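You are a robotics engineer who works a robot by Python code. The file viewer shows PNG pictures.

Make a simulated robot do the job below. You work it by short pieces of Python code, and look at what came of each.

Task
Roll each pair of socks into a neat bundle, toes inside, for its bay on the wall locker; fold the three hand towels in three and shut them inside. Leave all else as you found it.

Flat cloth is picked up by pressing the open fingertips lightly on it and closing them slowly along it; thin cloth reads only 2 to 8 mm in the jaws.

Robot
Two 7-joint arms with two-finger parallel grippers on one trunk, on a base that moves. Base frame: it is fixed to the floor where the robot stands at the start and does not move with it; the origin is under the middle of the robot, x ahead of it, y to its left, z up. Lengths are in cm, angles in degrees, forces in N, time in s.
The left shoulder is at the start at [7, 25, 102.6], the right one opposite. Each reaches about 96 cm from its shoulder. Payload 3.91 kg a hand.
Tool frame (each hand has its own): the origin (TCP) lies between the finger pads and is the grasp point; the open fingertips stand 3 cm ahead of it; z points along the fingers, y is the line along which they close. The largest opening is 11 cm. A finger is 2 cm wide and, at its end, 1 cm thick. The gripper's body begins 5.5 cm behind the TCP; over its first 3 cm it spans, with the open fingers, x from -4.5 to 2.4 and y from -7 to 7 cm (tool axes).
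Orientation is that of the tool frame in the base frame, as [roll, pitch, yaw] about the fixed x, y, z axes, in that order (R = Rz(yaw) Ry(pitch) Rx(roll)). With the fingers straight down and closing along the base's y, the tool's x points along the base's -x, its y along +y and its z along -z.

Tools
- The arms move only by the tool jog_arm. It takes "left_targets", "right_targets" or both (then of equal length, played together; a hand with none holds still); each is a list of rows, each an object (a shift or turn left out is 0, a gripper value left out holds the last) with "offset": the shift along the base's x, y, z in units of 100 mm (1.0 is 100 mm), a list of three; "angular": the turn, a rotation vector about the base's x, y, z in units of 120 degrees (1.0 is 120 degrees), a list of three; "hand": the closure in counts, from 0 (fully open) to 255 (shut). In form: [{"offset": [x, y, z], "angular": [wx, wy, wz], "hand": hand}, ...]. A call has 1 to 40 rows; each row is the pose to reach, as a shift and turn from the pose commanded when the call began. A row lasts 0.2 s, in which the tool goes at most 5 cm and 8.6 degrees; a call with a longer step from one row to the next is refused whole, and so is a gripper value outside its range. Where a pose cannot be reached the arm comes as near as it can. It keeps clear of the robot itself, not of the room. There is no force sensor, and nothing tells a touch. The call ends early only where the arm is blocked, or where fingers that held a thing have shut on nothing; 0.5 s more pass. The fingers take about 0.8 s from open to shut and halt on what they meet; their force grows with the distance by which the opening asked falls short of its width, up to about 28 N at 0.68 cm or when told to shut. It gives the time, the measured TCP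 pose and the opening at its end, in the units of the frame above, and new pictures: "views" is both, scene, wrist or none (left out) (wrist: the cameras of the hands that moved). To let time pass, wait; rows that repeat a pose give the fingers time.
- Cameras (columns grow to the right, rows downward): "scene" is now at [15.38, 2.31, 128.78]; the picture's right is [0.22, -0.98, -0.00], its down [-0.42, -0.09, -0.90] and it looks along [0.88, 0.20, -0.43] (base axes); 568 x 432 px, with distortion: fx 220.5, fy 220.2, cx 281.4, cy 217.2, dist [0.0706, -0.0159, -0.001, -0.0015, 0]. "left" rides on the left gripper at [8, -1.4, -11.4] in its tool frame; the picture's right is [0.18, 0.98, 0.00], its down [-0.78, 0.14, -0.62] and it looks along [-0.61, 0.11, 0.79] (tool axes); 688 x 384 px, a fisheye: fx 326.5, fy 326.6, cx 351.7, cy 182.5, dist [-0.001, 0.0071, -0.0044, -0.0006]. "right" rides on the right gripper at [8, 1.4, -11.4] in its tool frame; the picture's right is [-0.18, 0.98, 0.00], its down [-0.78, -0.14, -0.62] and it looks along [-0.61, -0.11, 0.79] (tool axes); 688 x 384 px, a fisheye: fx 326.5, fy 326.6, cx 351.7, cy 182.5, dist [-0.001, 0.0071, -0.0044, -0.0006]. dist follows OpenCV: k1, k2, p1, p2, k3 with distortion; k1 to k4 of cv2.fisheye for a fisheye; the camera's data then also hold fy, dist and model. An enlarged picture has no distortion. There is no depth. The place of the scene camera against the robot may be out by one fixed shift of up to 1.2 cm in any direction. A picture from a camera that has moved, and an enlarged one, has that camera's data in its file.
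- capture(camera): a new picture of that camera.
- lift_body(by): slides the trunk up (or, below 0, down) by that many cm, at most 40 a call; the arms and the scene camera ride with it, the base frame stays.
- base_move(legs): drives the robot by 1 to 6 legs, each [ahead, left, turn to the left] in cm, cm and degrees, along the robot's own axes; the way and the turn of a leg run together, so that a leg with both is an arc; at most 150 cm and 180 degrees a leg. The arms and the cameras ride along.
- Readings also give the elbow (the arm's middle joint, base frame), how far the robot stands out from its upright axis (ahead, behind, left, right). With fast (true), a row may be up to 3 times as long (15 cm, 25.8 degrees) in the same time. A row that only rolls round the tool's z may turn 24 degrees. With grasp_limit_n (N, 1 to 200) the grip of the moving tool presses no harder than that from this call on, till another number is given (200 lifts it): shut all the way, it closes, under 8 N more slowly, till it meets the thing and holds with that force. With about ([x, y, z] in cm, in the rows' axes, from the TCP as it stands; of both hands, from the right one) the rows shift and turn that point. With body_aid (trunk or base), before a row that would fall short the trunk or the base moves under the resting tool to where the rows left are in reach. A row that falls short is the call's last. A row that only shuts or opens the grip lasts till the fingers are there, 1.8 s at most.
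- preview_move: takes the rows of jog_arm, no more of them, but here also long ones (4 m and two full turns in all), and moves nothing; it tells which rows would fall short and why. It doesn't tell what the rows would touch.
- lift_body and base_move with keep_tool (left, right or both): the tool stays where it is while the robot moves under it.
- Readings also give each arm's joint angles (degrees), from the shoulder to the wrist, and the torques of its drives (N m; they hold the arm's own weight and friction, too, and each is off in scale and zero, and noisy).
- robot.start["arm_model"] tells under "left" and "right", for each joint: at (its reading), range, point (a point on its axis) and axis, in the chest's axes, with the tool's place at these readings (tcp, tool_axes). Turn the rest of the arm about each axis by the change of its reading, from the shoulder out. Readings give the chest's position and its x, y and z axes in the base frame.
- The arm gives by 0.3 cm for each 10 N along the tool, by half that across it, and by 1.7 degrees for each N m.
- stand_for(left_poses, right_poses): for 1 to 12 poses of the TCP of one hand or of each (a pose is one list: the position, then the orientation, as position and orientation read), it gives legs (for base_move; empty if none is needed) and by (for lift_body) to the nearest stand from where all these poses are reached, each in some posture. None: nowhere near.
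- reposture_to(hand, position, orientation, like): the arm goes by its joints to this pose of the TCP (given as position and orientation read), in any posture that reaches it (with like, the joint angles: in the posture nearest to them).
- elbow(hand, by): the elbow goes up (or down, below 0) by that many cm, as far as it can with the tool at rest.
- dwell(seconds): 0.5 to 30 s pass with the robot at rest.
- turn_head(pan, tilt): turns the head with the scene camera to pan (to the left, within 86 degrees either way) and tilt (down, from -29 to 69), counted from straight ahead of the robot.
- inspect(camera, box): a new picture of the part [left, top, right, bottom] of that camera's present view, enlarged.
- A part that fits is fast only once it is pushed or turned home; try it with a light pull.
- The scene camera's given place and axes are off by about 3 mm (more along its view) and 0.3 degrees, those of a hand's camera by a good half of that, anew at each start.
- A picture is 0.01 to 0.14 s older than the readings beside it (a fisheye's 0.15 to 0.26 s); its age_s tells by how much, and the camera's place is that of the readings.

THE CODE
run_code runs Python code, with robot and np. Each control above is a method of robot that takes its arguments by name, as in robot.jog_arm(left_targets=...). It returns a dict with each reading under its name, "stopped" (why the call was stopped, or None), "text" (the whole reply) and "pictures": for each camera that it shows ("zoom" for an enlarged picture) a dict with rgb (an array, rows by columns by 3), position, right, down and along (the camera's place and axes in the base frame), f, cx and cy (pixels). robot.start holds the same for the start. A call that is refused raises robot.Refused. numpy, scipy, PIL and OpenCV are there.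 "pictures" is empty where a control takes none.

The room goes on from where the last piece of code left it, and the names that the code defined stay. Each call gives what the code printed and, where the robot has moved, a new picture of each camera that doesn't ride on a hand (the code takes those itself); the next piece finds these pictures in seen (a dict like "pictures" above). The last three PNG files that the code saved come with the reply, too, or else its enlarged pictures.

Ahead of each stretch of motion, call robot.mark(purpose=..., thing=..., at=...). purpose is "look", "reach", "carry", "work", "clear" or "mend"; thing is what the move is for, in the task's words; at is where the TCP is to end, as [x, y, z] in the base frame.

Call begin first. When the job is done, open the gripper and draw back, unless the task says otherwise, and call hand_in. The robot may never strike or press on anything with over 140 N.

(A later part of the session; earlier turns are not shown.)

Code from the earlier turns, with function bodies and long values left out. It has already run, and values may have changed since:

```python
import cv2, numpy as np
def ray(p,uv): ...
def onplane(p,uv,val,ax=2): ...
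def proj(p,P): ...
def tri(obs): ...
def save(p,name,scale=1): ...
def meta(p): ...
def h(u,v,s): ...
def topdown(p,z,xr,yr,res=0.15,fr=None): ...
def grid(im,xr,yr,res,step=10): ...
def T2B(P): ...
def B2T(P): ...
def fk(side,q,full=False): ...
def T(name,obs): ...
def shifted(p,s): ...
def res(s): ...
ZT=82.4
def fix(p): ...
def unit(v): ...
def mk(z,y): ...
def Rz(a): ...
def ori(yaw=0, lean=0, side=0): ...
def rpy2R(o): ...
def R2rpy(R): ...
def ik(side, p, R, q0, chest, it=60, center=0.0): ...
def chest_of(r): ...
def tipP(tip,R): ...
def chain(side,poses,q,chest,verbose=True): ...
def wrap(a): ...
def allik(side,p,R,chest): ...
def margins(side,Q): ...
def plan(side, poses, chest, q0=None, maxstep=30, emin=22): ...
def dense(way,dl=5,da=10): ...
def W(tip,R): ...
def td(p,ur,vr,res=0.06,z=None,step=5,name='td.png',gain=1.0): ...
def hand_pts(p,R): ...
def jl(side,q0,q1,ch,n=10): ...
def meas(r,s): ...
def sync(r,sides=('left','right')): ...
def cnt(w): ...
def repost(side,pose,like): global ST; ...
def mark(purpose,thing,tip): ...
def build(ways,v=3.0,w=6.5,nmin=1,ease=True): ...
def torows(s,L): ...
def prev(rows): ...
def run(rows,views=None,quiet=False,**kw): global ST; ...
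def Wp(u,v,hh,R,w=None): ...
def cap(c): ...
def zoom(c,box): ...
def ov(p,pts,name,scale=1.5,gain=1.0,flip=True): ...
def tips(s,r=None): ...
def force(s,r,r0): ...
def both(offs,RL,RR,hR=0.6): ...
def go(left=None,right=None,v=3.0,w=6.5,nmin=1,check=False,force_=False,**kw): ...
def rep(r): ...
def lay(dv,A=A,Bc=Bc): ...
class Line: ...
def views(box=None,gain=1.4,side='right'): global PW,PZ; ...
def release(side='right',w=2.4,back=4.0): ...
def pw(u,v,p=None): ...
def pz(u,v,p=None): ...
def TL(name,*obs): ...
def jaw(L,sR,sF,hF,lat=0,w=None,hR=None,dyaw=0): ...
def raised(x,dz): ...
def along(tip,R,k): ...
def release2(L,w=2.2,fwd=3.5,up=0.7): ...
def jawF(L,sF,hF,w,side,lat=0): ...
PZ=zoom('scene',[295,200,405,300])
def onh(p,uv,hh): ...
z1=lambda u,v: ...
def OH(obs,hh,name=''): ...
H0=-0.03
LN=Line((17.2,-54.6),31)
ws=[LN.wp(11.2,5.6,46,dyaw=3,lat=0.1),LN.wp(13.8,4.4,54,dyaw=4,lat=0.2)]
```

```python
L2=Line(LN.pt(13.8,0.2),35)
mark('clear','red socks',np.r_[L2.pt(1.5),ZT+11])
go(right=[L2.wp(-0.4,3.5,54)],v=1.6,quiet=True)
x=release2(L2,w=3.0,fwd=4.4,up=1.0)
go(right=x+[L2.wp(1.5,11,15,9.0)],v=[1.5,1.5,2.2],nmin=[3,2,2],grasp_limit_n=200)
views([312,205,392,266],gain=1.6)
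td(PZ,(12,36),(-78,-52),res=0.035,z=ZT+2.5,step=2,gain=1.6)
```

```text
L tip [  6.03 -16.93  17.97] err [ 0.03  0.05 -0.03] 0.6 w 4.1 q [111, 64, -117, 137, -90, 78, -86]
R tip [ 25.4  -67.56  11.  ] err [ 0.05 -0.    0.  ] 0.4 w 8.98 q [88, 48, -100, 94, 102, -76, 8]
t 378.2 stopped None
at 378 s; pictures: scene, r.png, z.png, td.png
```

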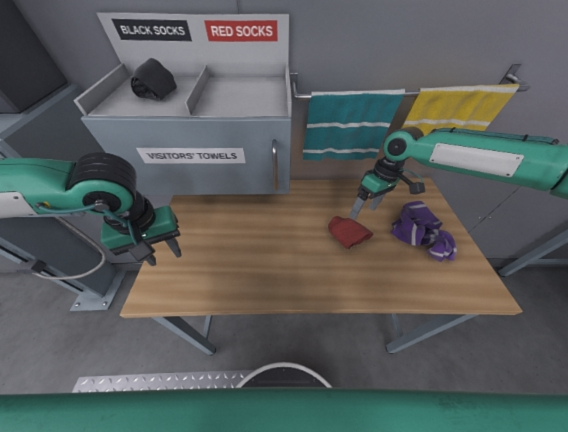

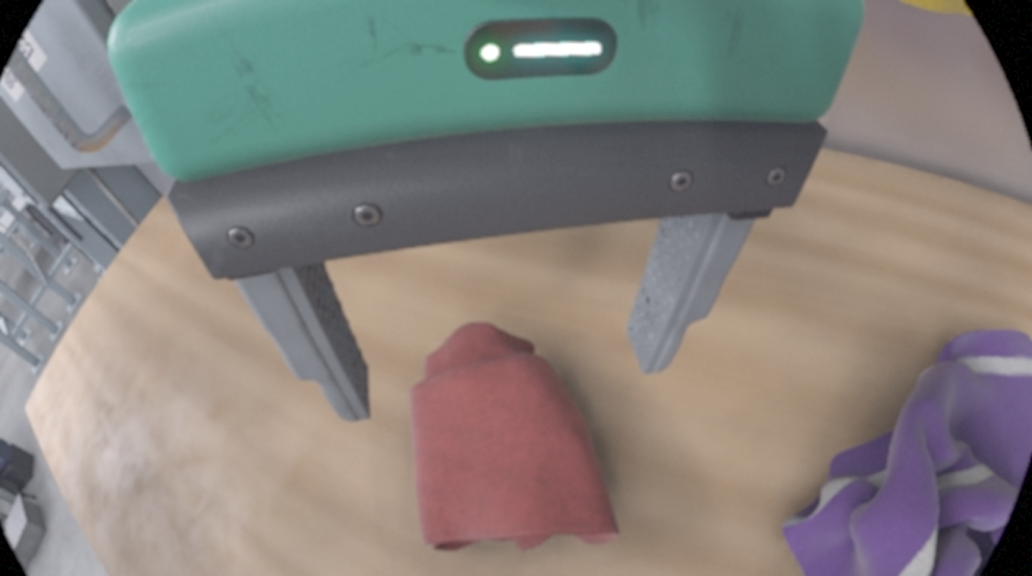

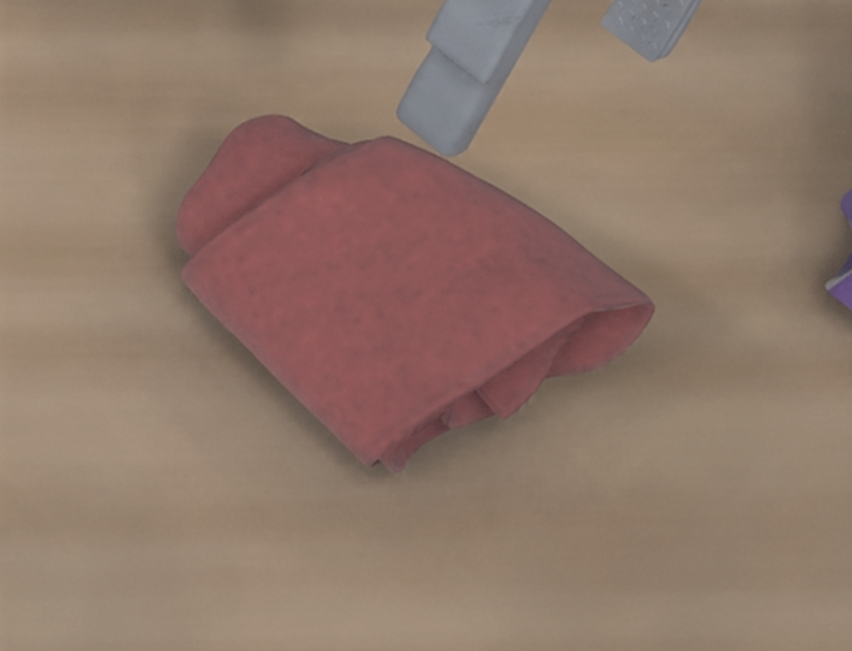

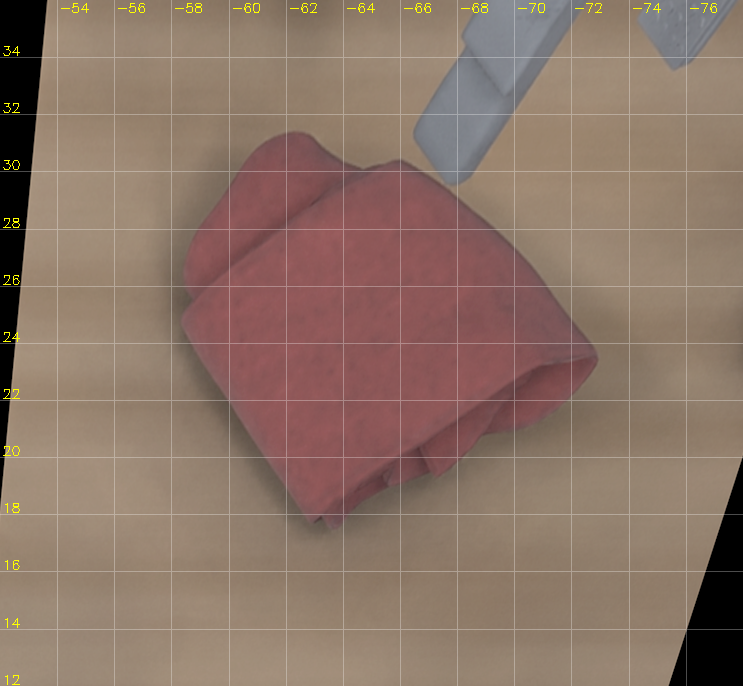

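```python
def jawM(L,sF,sR,hR,lat=0,hF=None,dyaw=0,H=None):
    phi=0
    for i in range(8):
        hf=((H0 if H is None else H)+1.0*np.sin(phi)) if hF is None else hF;phi=np.arctan2(hR-hf,sF-sR)
    return L.wp((sR+sF)/2,(hR+hf)/2,np.degrees(phi),np.hypot(sF-sR,hR-hf),lat,dyaw)
LN=Line((24.5,-65.1),36)
mark('mend','red socks',np.r_[LN.pt(-11.5),ZT+3])
ws=[jawM(LN,7.2,-0.4,6.5,hF=3.5),jawM(LN,6.6,-0.3,4.0,H=0.1),jawM(LN,4.4,-0.3,3.0,H=0.05),jawM(LN,2.6,-0.3,2.2,H=0.05)]
go(right=ws,v=[2.5,1.6,1.3,1.2],nmin=2,grasp_limit_n=200,quiet=True)
go(right=[LN.wp(1.2,1.4,34,0)],nmin=4,grasp_limit_n=16)
ws=[LN.wp(0,5,18),LN.wp(-4.5,8,-8),LN.wp(-9,6,-34,dyaw=-2),LN.wp(-12,3.2,-50,dyaw=-4)]
go(right=ws,v=2.2,w=7.5)
views([290,210,380,278],gain=1.6)
```

```text
L tip [  6.03 -16.95  17.98] err [ 0.03  0.03 -0.02] 0.6 w 4.1 q [111, 64, -117, 137, -90, 78, -86]
R tip [ 25.25 -66.04   1.44] err [0.06 0.02 0.03] 0.3 w 1.48 q [74, 43, -96, 77, 117, -75, -12]
t 381.8 stopped None
L tip [  6.05 -16.93  17.98] err [ 0.05  0.05 -0.02] 0.6 w 4.1 q [111, 64, -117, 137, -89, 78, -86]
R tip [ 17.39 -55.38   3.2 ] err [-0.05  0.01  0.  ] 0.2 w 1.22 q [86, 7, -124, 105, 60, -106, 73]
t 384.7 stopped None
at 385 s; pictures: scene, r.png, z.png
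```

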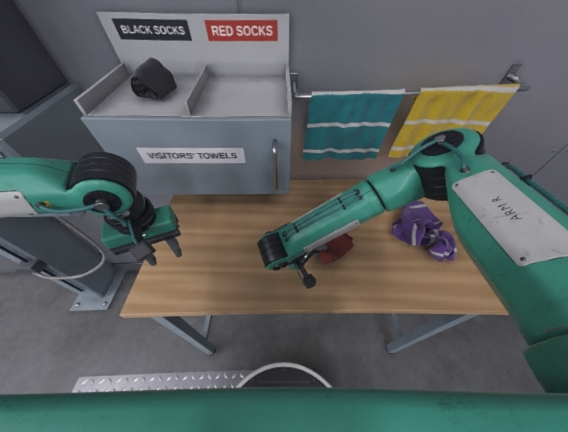

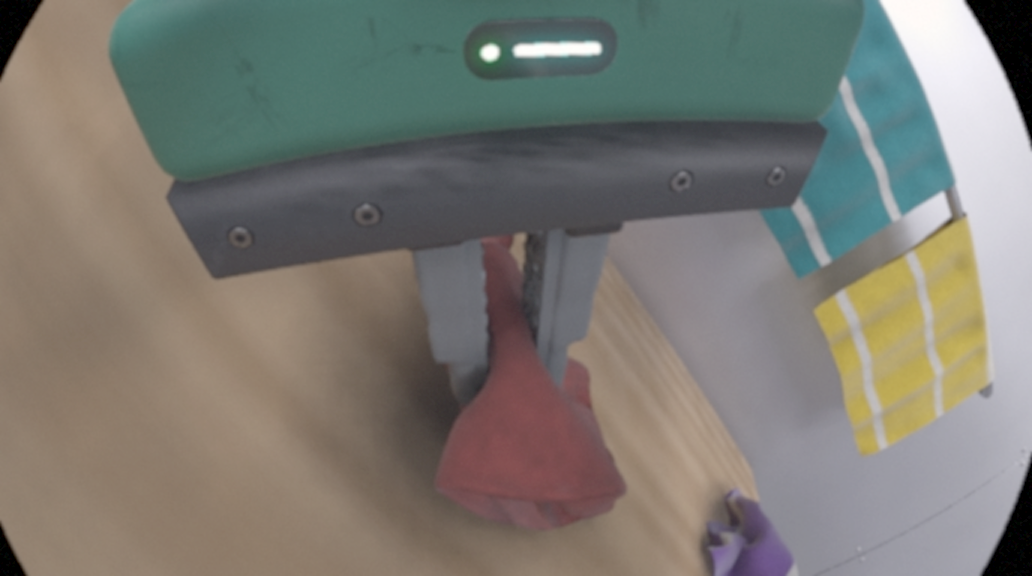

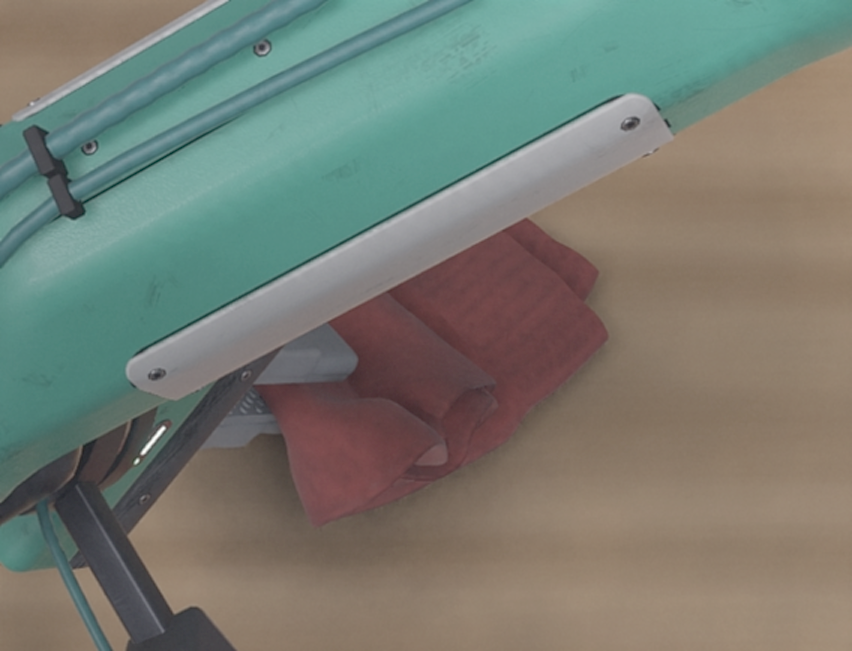

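```python
go(right=[LN.wp(-12.3,2.2,-50,dyaw=-4)],v=2,quiet=True)
x=release(w=3.2,back=4.2)
go(right=x+[LN.wp(-12.5,9,-15,5.5,dyaw=-4),LN.wp(-8,9.5,15,6.5,dyaw=-2)],v=[1.5,2,2.4,2.4],w=7.5,nmin=[3,2,2,2],grasp_limit_n=200)
views([295,213,375,274],gain=1.6)
td(PZ,(8,32),(-74,-48),res=0.035,z=ZT+2.0,step=2,gain=1.6)
```

```text
L tip [  6.06 -16.96  17.97] err [ 0.06  0.02 -0.03] 0.6 w 4.1 q [111, 64, -117, 137, -89, 78, -86]
R tip [ 19.91 -58.69   9.44] err [ 0.1  -0.06 -0.06] 0.4 w 6.53 q [87, 43, -101, 104, 98, -71, 24]
t 389.5 stopped None
at 389 s; pictures: scene, r.png, z.png, td.png
```

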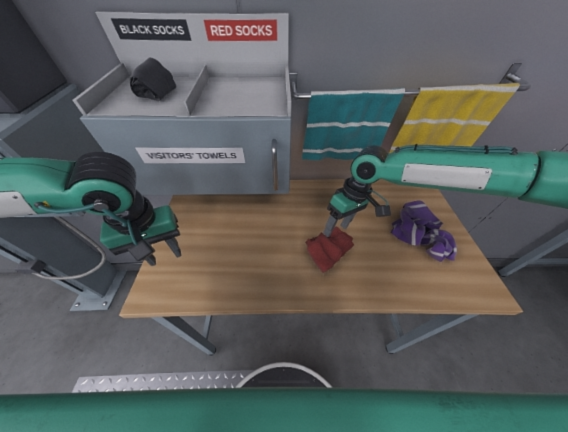

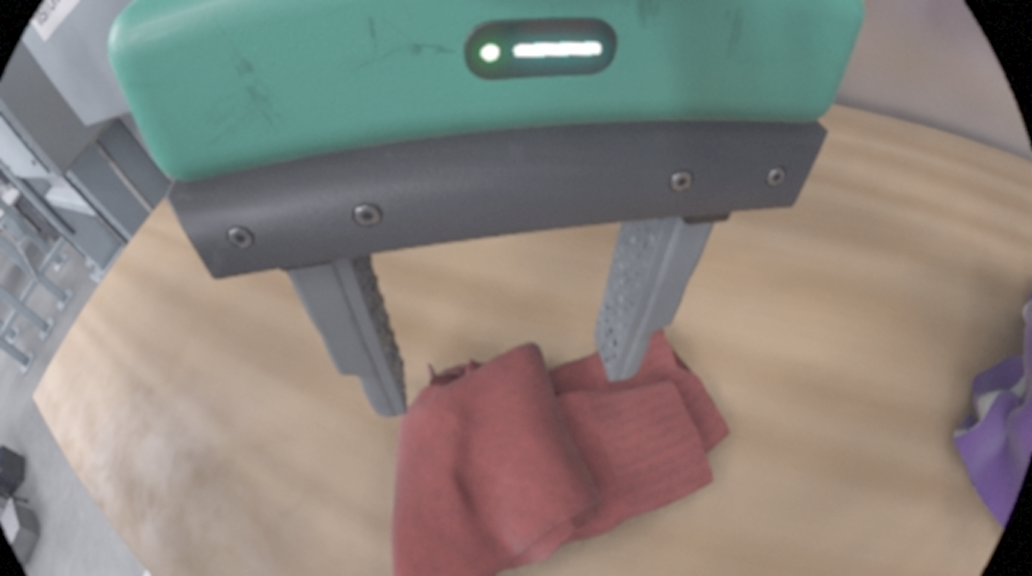

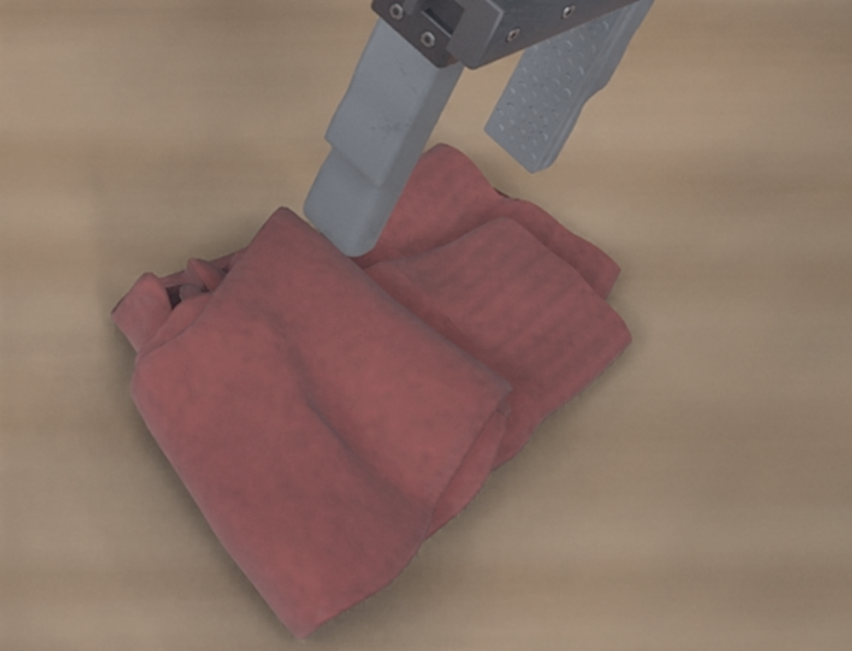

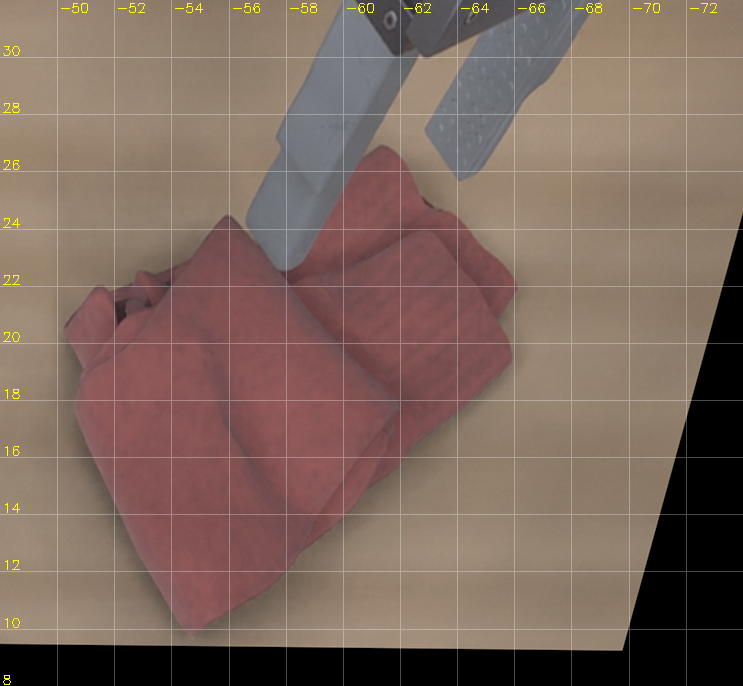

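```python
LN=Line((18.3,-56.3),40)
mark('mend','red socks',(16,-45,ZT+2.2))
ws=[jawM(LN,5.4,-1.2,6.3,hF=3.5),jawM(LN,5.0,-1.2,4.0,H=0.6),jawM(LN,3.2,-1.2,3.0,H=0.55),jawM(LN,1.6,-1.2,2.3,H=0.55)]
go(right=ws,v=[2.5,1.6,1.3,1.2],nmin=2,grasp_limit_n=200,quiet=True)
go(right=[LN.wp(0.2,1.7,28,0)],nmin=4,grasp_limit_n=16)
ws=[LN.wp(-0.8,5,15,dyaw=-2),Wp(16.3,-52.5,8,ori(28,0,-8)),Wp(15.8,-47.5,6,ori(17,0,-34)),Wp(16,-44.8,2.4,ori(10,0,-50))]
go(right=ws,v=2.2,w=7.5)
views([262,212,362,288],gain=1.6)
```

```text
L tip [  6.04 -16.97  17.98] err [ 0.04  0.02 -0.02] 0.6 w 4.1 q [111, 64, -117, 137, -90, 78, -86]
R tip [ 18.51 -56.56   1.65] err [ 0.07 -0.1  -0.05] 0.4 w 0.76 q [76, 40, -100, 95, 106, -67, 6]
t 393.2 stopped None
L tip [  6.05 -16.95  17.98] err [ 0.05  0.04 -0.02] 0.6 w 4.1 q [111, 64, -117, 137, -90, 78, -86]
R tip [ 16.02 -44.85   2.35] err [ 0.04 -0.04 -0.05] 0.4 w 0.72 q [83, -10, -122, 80, 82, -109, 83]
t 396.1 stopped None
at 396 s; pictures: scene, r.png, z.png
```

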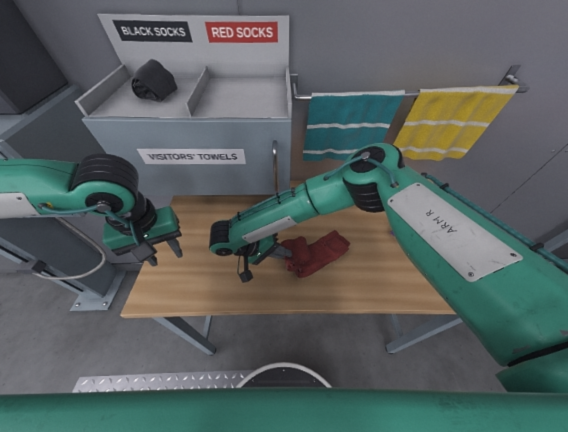

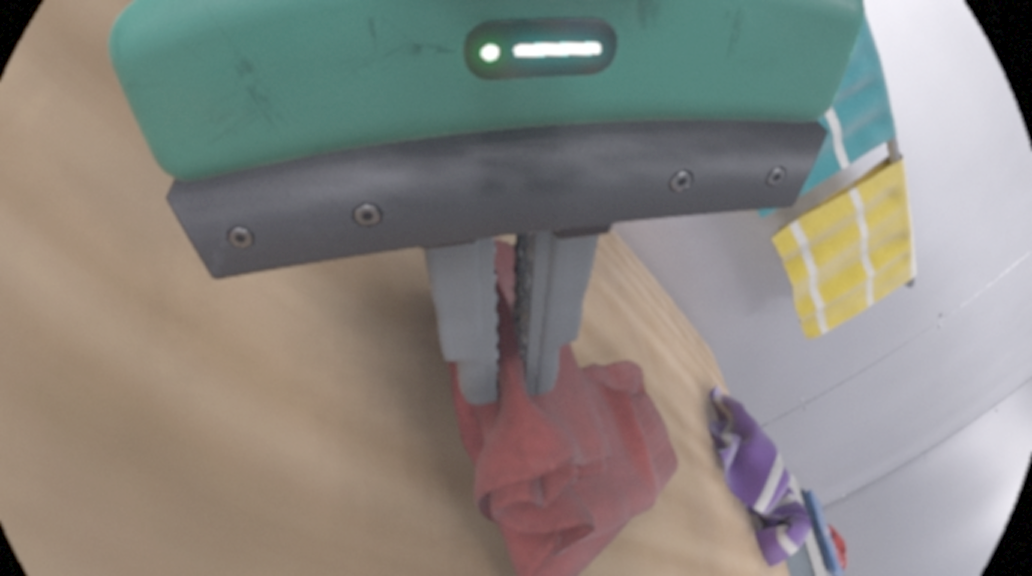

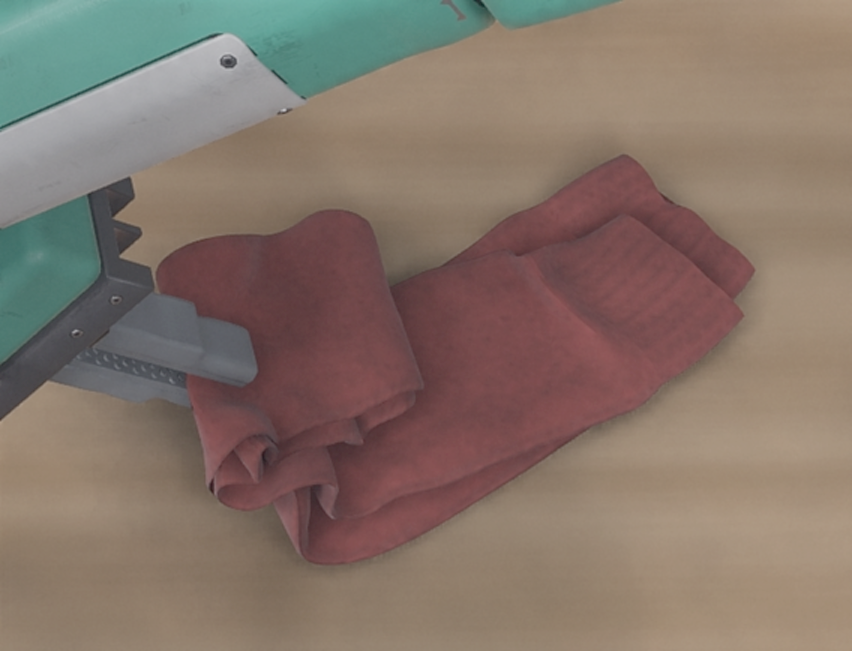

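```python
go(right=[Wp(16.3,-42.0,1.7,ori(4,0,-50))],v=1.6,quiet=True)
x=release(w=3.0,back=4.2)
go(right=x+[Wp(16.5,-41,8.5,ori(8,0,-15),5.5),Wp(17.8,-46,9.0,ori(14,0,15),6.5)],v=[1.5,2,2.4,2.4],w=7.5,nmin=[3,2,2,2],grasp_limit_n=200)
views([268,213,358,281],gain=1.6)
td(PZ,(6,30),(-66,-36),res=0.035,z=ZT+2.0,step=2,gain=1.6)
```

```text
L tip [  6.05 -16.98  17.99] err [ 0.05  0.   -0.01] 0.6 w 4.1 q [111, 64, -117, 137, -89, 78, -86]
R tip [ 17.84 -46.09   8.93] err [ 0.04 -0.1  -0.07] 0.3 w 6.53 q [83, 30, -98, 106, 88, -68, 61]
t 400.4 stopped None
at 400 s; pictures: scene, r.png, z.png, td.png
```

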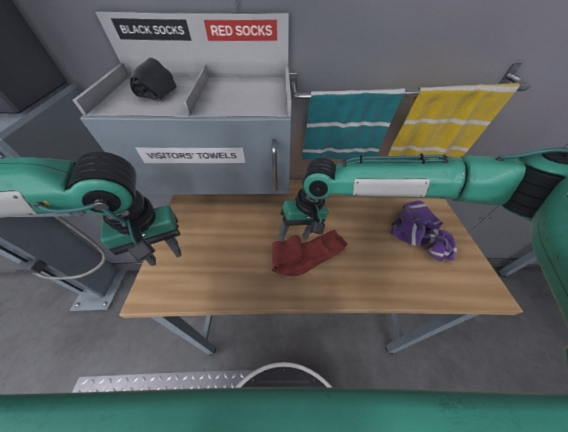

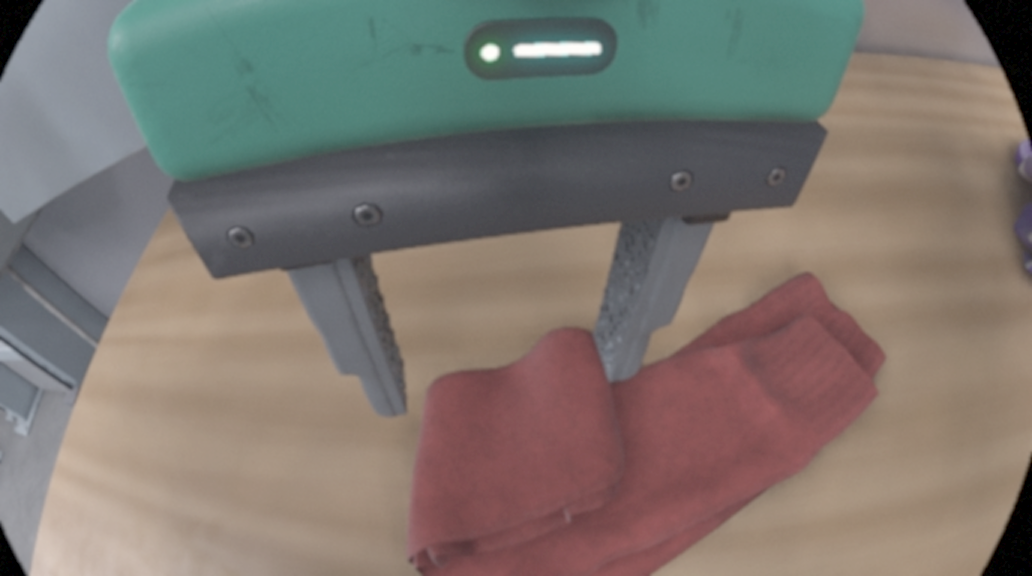

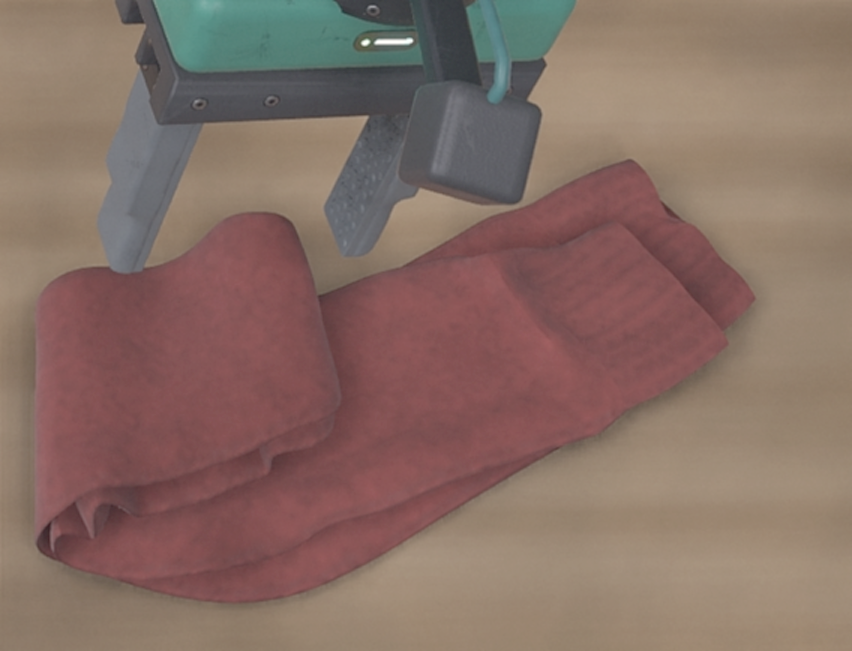

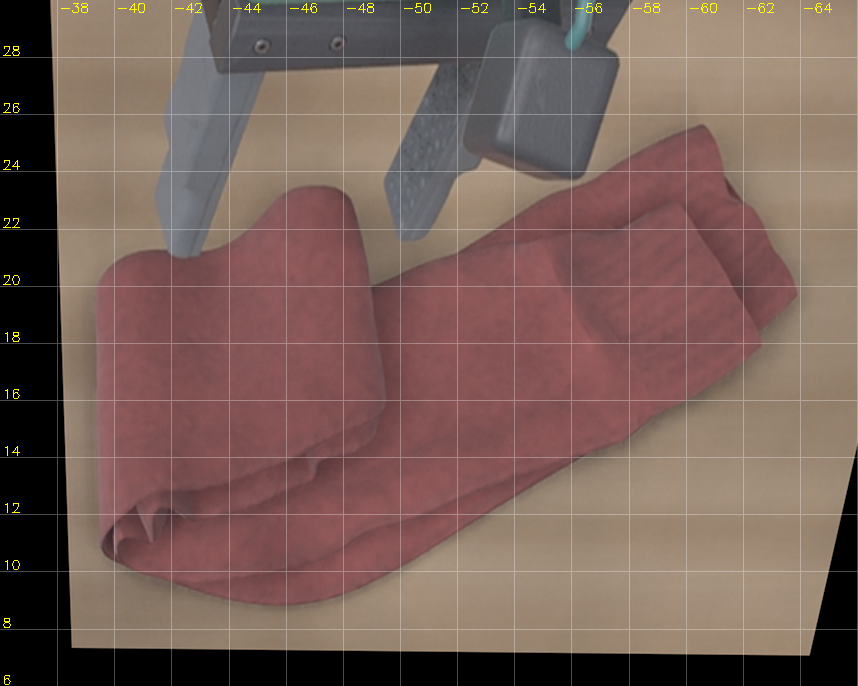

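```python
LN=Line((17.9,-46.0),10)
mark('mend','red socks',(17.5,-30.5,ZT+2))
ws=[jawM(LN,4.6,-1.4,6.0,hF=3.5),jawM(LN,4.2,-1.4,3.6,H=0.6),jawM(LN,2.6,-1.4,2.6,H=0.55),jawM(LN,1.2,-1.4,2.0,H=0.55)]
go(right=ws,v=[2.5,1.6,1.3,1.2],nmin=2,grasp_limit_n=200,quiet=True)
go(right=[LN.wp(-0.1,1.55,26,0)],nmin=4,grasp_limit_n=16)
ws=[LN.wp(-1.0,5,14,dyaw=-2),Wp(16.8,-40,8,ori(0,0,-6)),Wp(17.2,-34.5,6,ori(-8,0,-26)),Wp(18,-31,2.0,ori(-14,0,-42))]
go(right=ws,v=2.2,w=7.5,check=True)
```

```text
L tip [  6.04 -16.96  17.98] err [ 0.05  0.03 -0.02] 0.6 w 4.1 q [111, 64, -117, 137, -89, 78, -86]
R tip [ 17.97 -45.97   1.52] err [ 0.09 -0.06 -0.03] 0.3 w 0.74 q [72, 33, -97, 102, 86, -55, 55]
t 403.5 stopped None
preview(11 rows): right hand would fall short: row 11 (row 11: the arm would meet the robot's body; short by 1.6 cm and 4.0 degrees; no clear posture reaches the last pose from here; it does with the base 7.1 cm ahead and 7.1 to the left; it does with the tool turned by [15.0, 1.0, 0.0] degrees about the base axes; with body_aid the robot looks for a place from which the rows are in reach)
at 404 s; pictures: scene
```

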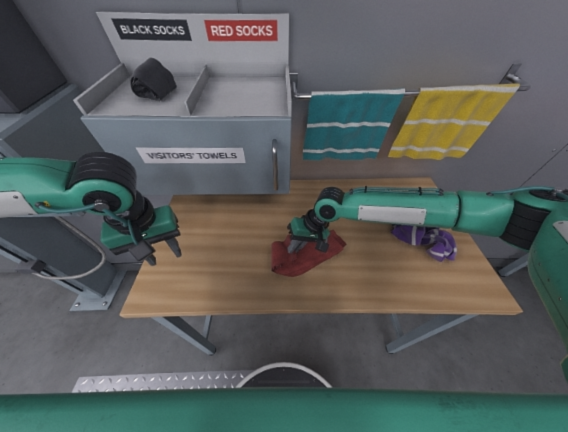

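```python
for nm,e in [('a',Wp(18,-32,2.0,ori(-10,0,-32))),('b',Wp(19,-31,2.0,ori(-14,0,-30))),('c',Wp(18,-33,1.2,ori(-12,0,-38))),('d',Wp(20,-31,1.2,ori(-14,0,-38)))]:
    ws=[LN.wp(-1.0,5,14,dyaw=-2),Wp(16.8,-40,8,ori(0,0,-6)),Wp(17.2,-35.5,6,ori(-6,0,-20)),e]
    print(nm,end=' ');go(right=ws,v=2.2,w=7.5,check=True)
```

```text
a preview(11 rows): every row is in reach
b preview(11 rows): every row is in reach
c preview(11 rows): every row is in reach
d preview(12 rows): right hand would fall short: row 12 (row 12: the arm would meet the robot's body; short by 1.1 cm and 2.0 degrees; the last pose is in reach with the trunk moved by -10.0 cm; with body_aid the robot looks for a place from which the rows are in reach)
at 404 s; pictures: scene
```

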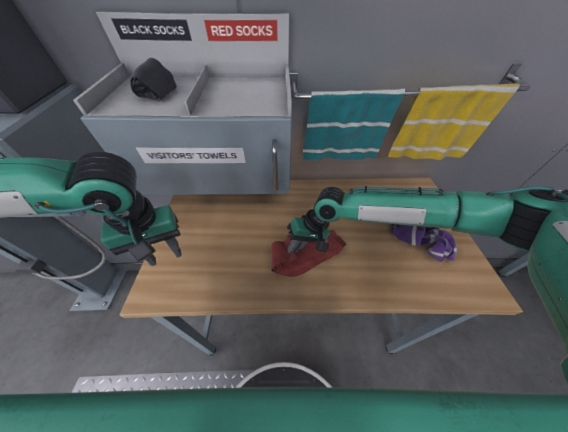

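```python
ws=[LN.wp(-1.0,5,14,dyaw=-2),Wp(16.8,-40,8,ori(0,0,-6)),Wp(17.2,-35.5,6,ori(-6,0,-20)),Wp(17.8,-32.5,1.6,ori(-12,0,-35))]
go(right=ws,v=2.2,w=7.5)
views([238,212,338,288],gain=1.6)
```

```text
L tip [  6.04 -16.91  17.98] err [ 0.04  0.07 -0.02] 0.6 w 4.1 q [111, 64, -117, 137, -89, 78, -86]
R tip [ 17.8  -32.55   1.55] err [-0.   -0.04 -0.06] 0.4 w 0.68 q [78, -20, -113, 54, 90, -104, 87]
t 406.7 stopped None
at 407 s; pictures: scene, r.png, z.png
```

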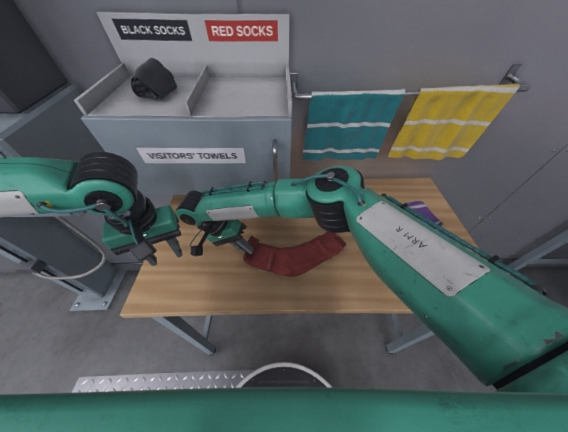

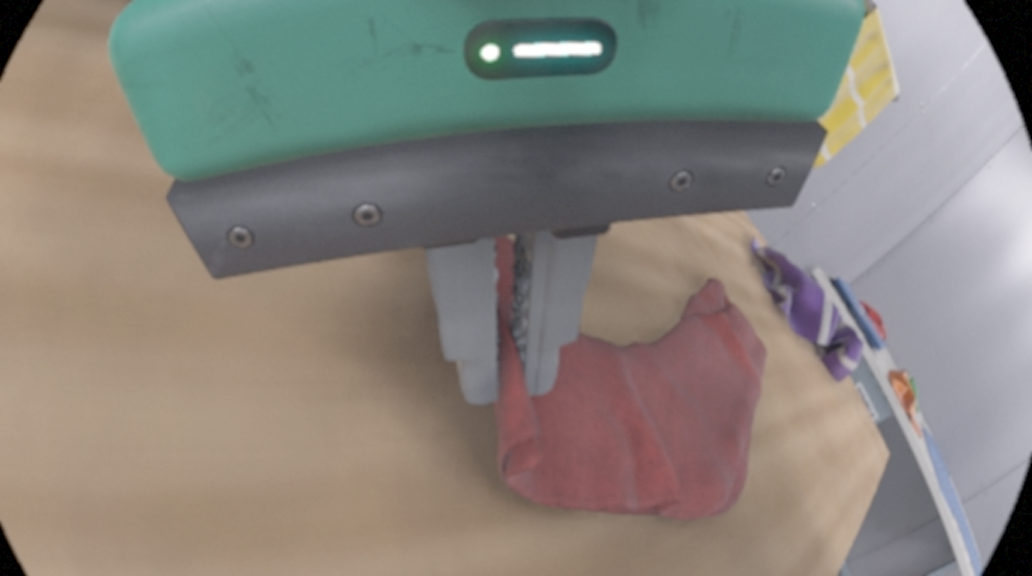

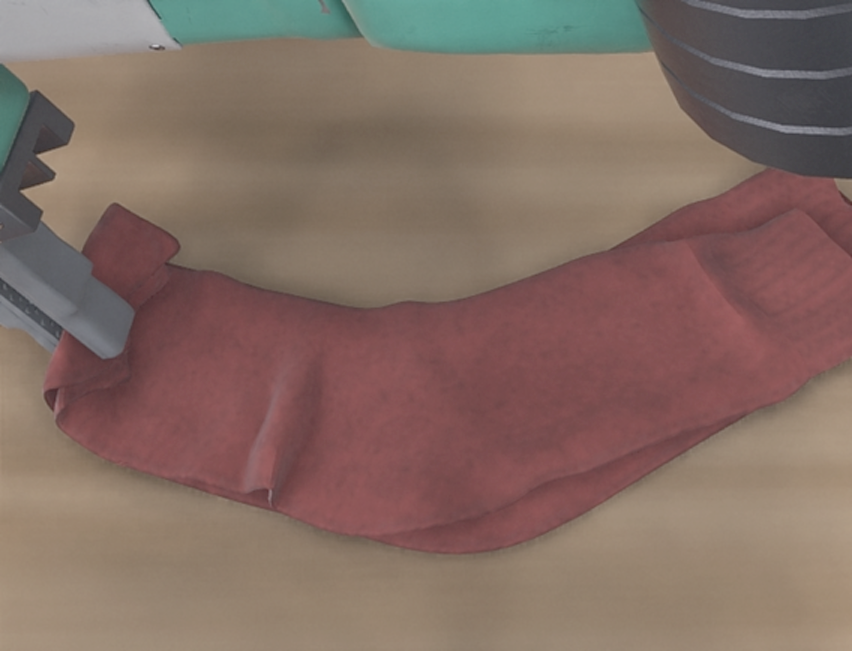

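```python
LN=Line((17.8,-32.5),-17)
mark('work','red socks',np.r_[LN.pt(6.2),ZT+1.7])
ws=[LN.wp(0.2,3.6,-18),LN.wp(1.6,4.9,6),LN.wp(4.2,4.0,32),LN.wp(6.2,1.8,52)]
go(right=ws,v=1.6,w=7)
views([240,218,320,279],gain=1.6)
```

```text
L tip [  6.06 -16.9   17.96] err [ 0.06  0.08 -0.04] 0.6 w 4.1 q [111, 64, -117, 137, -89, 78, -86]
R tip [ 16.04 -38.44   1.75] err [ 0.06 -0.   -0.04] 0.5 w 0.67 q [61, 35, -97, 111, 47, -27, 105]
t 410.1 stopped None
at 410 s; pictures: scene, r.png, z.png
```

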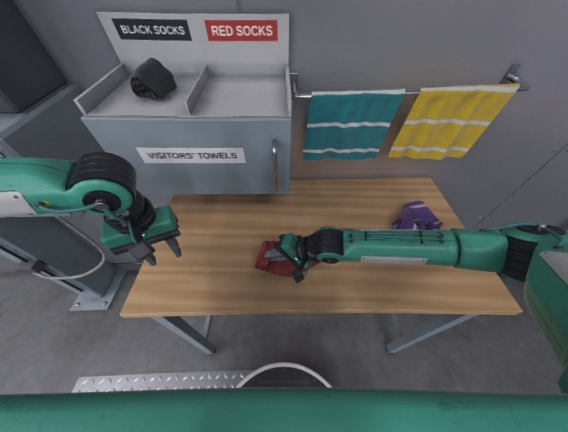

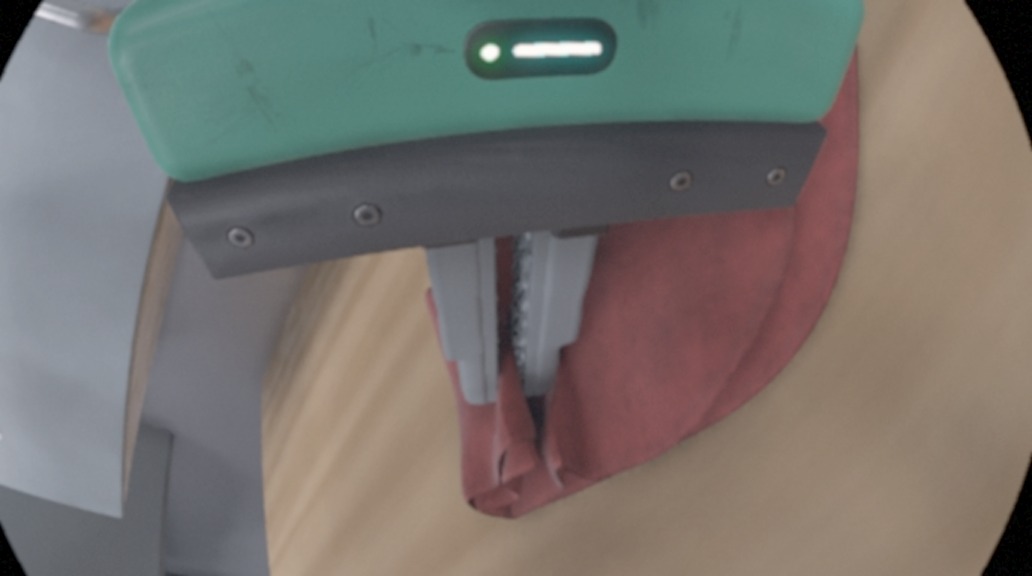

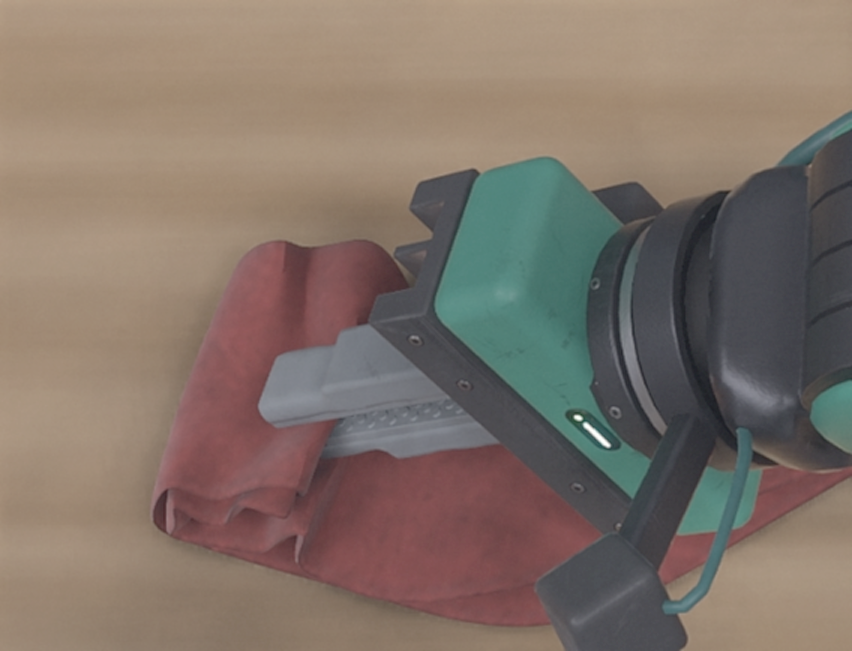

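```python
go(right=[LN.wp(7.2,2.2,52),LN.wp(8.1,1.8,52)],v=1.0,quiet=True)
L2=Line(LN.pt(8.1),-17)
mark('clear','red socks',np.r_[L2.pt(1),ZT+8])
x=release2(L2,w=2.2,fwd=3.6,up=0.6)
go(right=x+[L2.wp(2.5,7.5,22,5.0,dyaw=8)],v=[1.5,1.3,2.2],nmin=[3,2,2],grasp_limit_n=200)
views([245,218,325,279],gain=1.6)
td(PZ,(6,30),(-60,-30),res=0.035,z=ZT+1.5,step=2,gain=1.6)
```

```text
L tip [  6.04 -16.93  17.96] err [ 0.04  0.06 -0.04] 0.6 w 4.1 q [111, 64, -117, 137, -90, 78, -86]
R tip [ 14.72 -42.69   7.45] err [ 0.02 -0.04 -0.04] 0.4 w 5.06 q [86, 29, -106, 114, 76, -54, 97]
t 413.9 stopped None
at 414 s; pictures: scene, r.png, z.png, td.png
```

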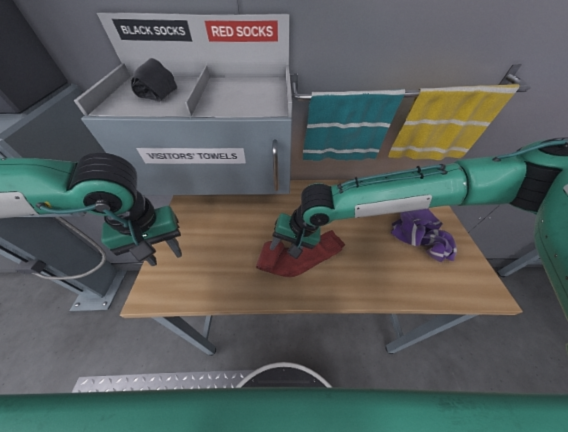

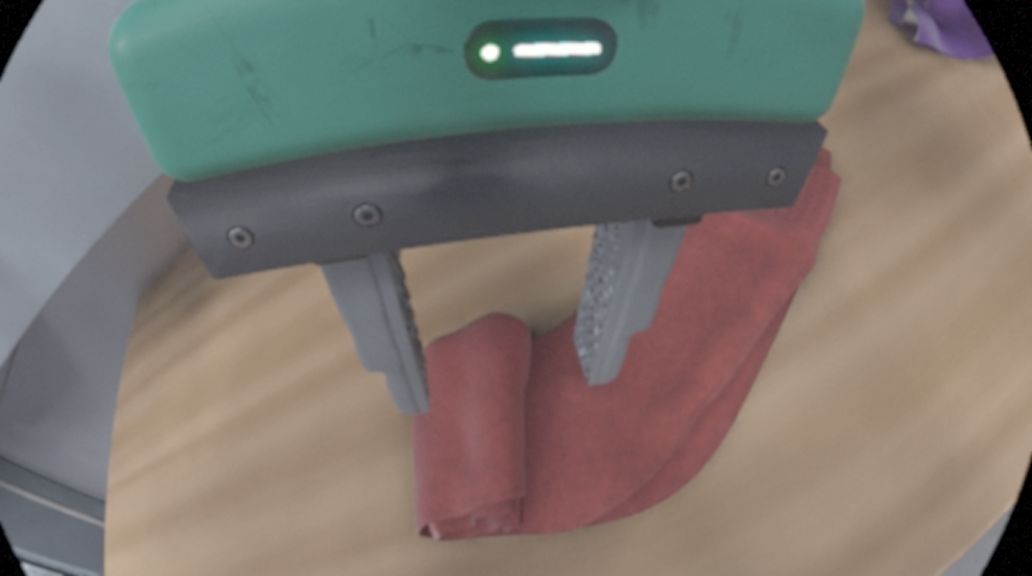

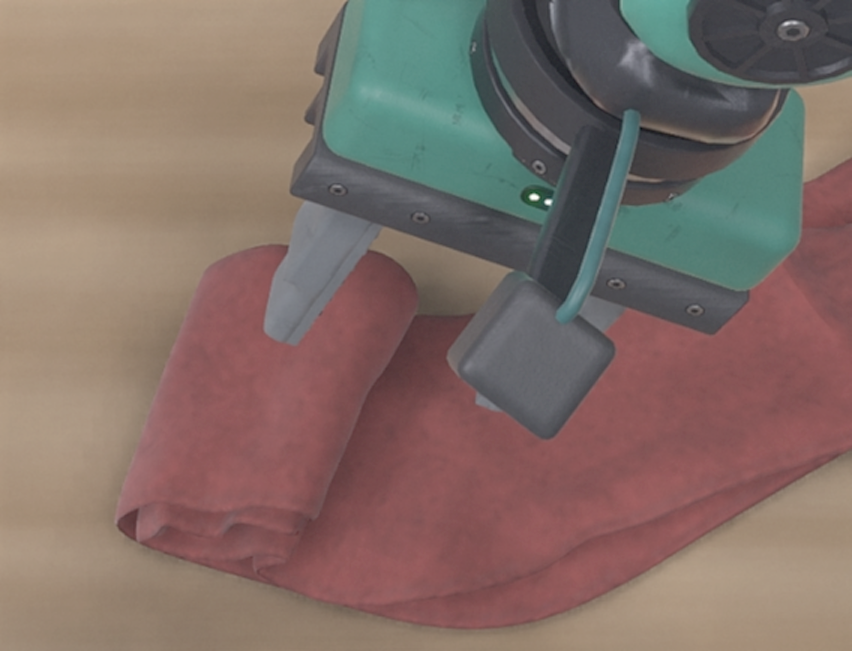

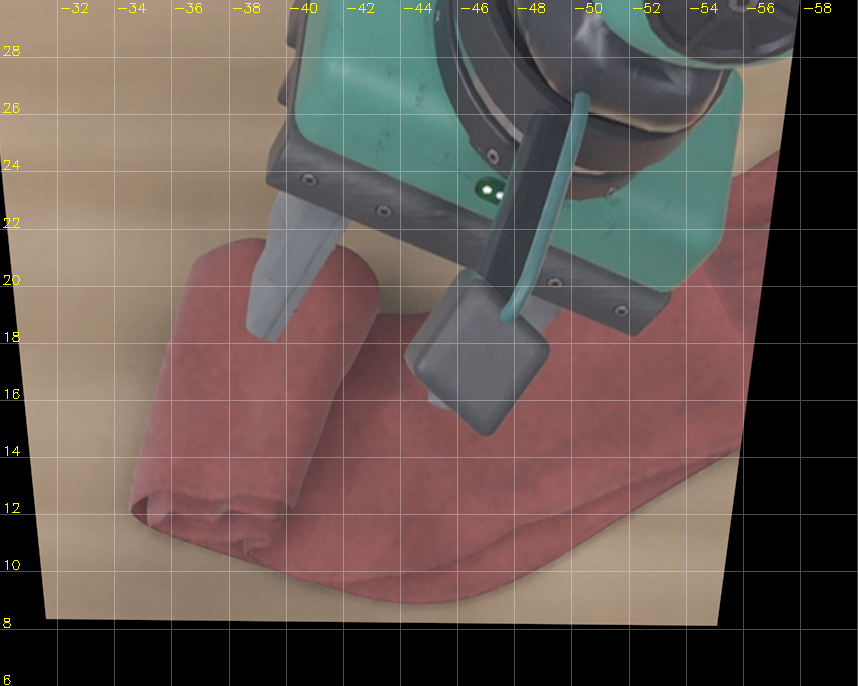

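```python
LN=Line((16.1,-35.6),-15)
mark('work','red socks',(14.9,-44.9,ZT+2.8))
ws=[LN.wp(3.2,7.2,0,6.5),jaw(LN,-1.9,4.7,5.2,hR=2.8),jaw(LN,-1.4,4.7,3.3),jaw(LN,0.6,4.7,2.5),jaw(LN,2.5,4.7,1.9)]
go(right=ws,v=[2.5,2.2,1.4,1.1,1.0],nmin=2,grasp_limit_n=200,quiet=True)
go(right=[LN.wp(3.5,1.3,-36,0)],nmin=4,grasp_limit_n=18)
PW0=cap('right');ov(PW0,[],'r0.png',gain=1.6)
ws=[LN.wp(3.6,3.7,-20,dyaw=3),LN.wp(4.7,5.0,4,dyaw=9),Wp(14.6,-42.6,4.7,ori(2,0,31)),Wp(14.8,-44.7,3.1,ori(8,0,52))]
go(right=ws,v=1.6,w=7)
views([255,220,335,281],gain=1.6)
```

```text
L tip [  6.04 -16.95  17.98] err [ 0.05  0.03 -0.02] 0.6 w 4.1 q [111, 64, -117, 137, -89, 78, -86]
R tip [ 15.22 -39.03   1.24] err [ 0.03 -0.04 -0.07] 0.3 w 0.77 q [84, -12, -118, 71, 98, -99, 97]
t 418.0 stopped None
L tip [  6.06 -16.95  17.98] err [ 0.06  0.03 -0.02] 0.6 w 4.1 q [111, 64, -117, 137, -89, 78, -86]
R tip [ 14.87 -44.81   2.97] err [ 0.07 -0.11 -0.13] 0.1 w 0.7 q [64, 42, -95, 105, 109, -36, 31]
t 421.1 stopped None
at 421 s; pictures: scene, r0.png, r.png, z.png
```

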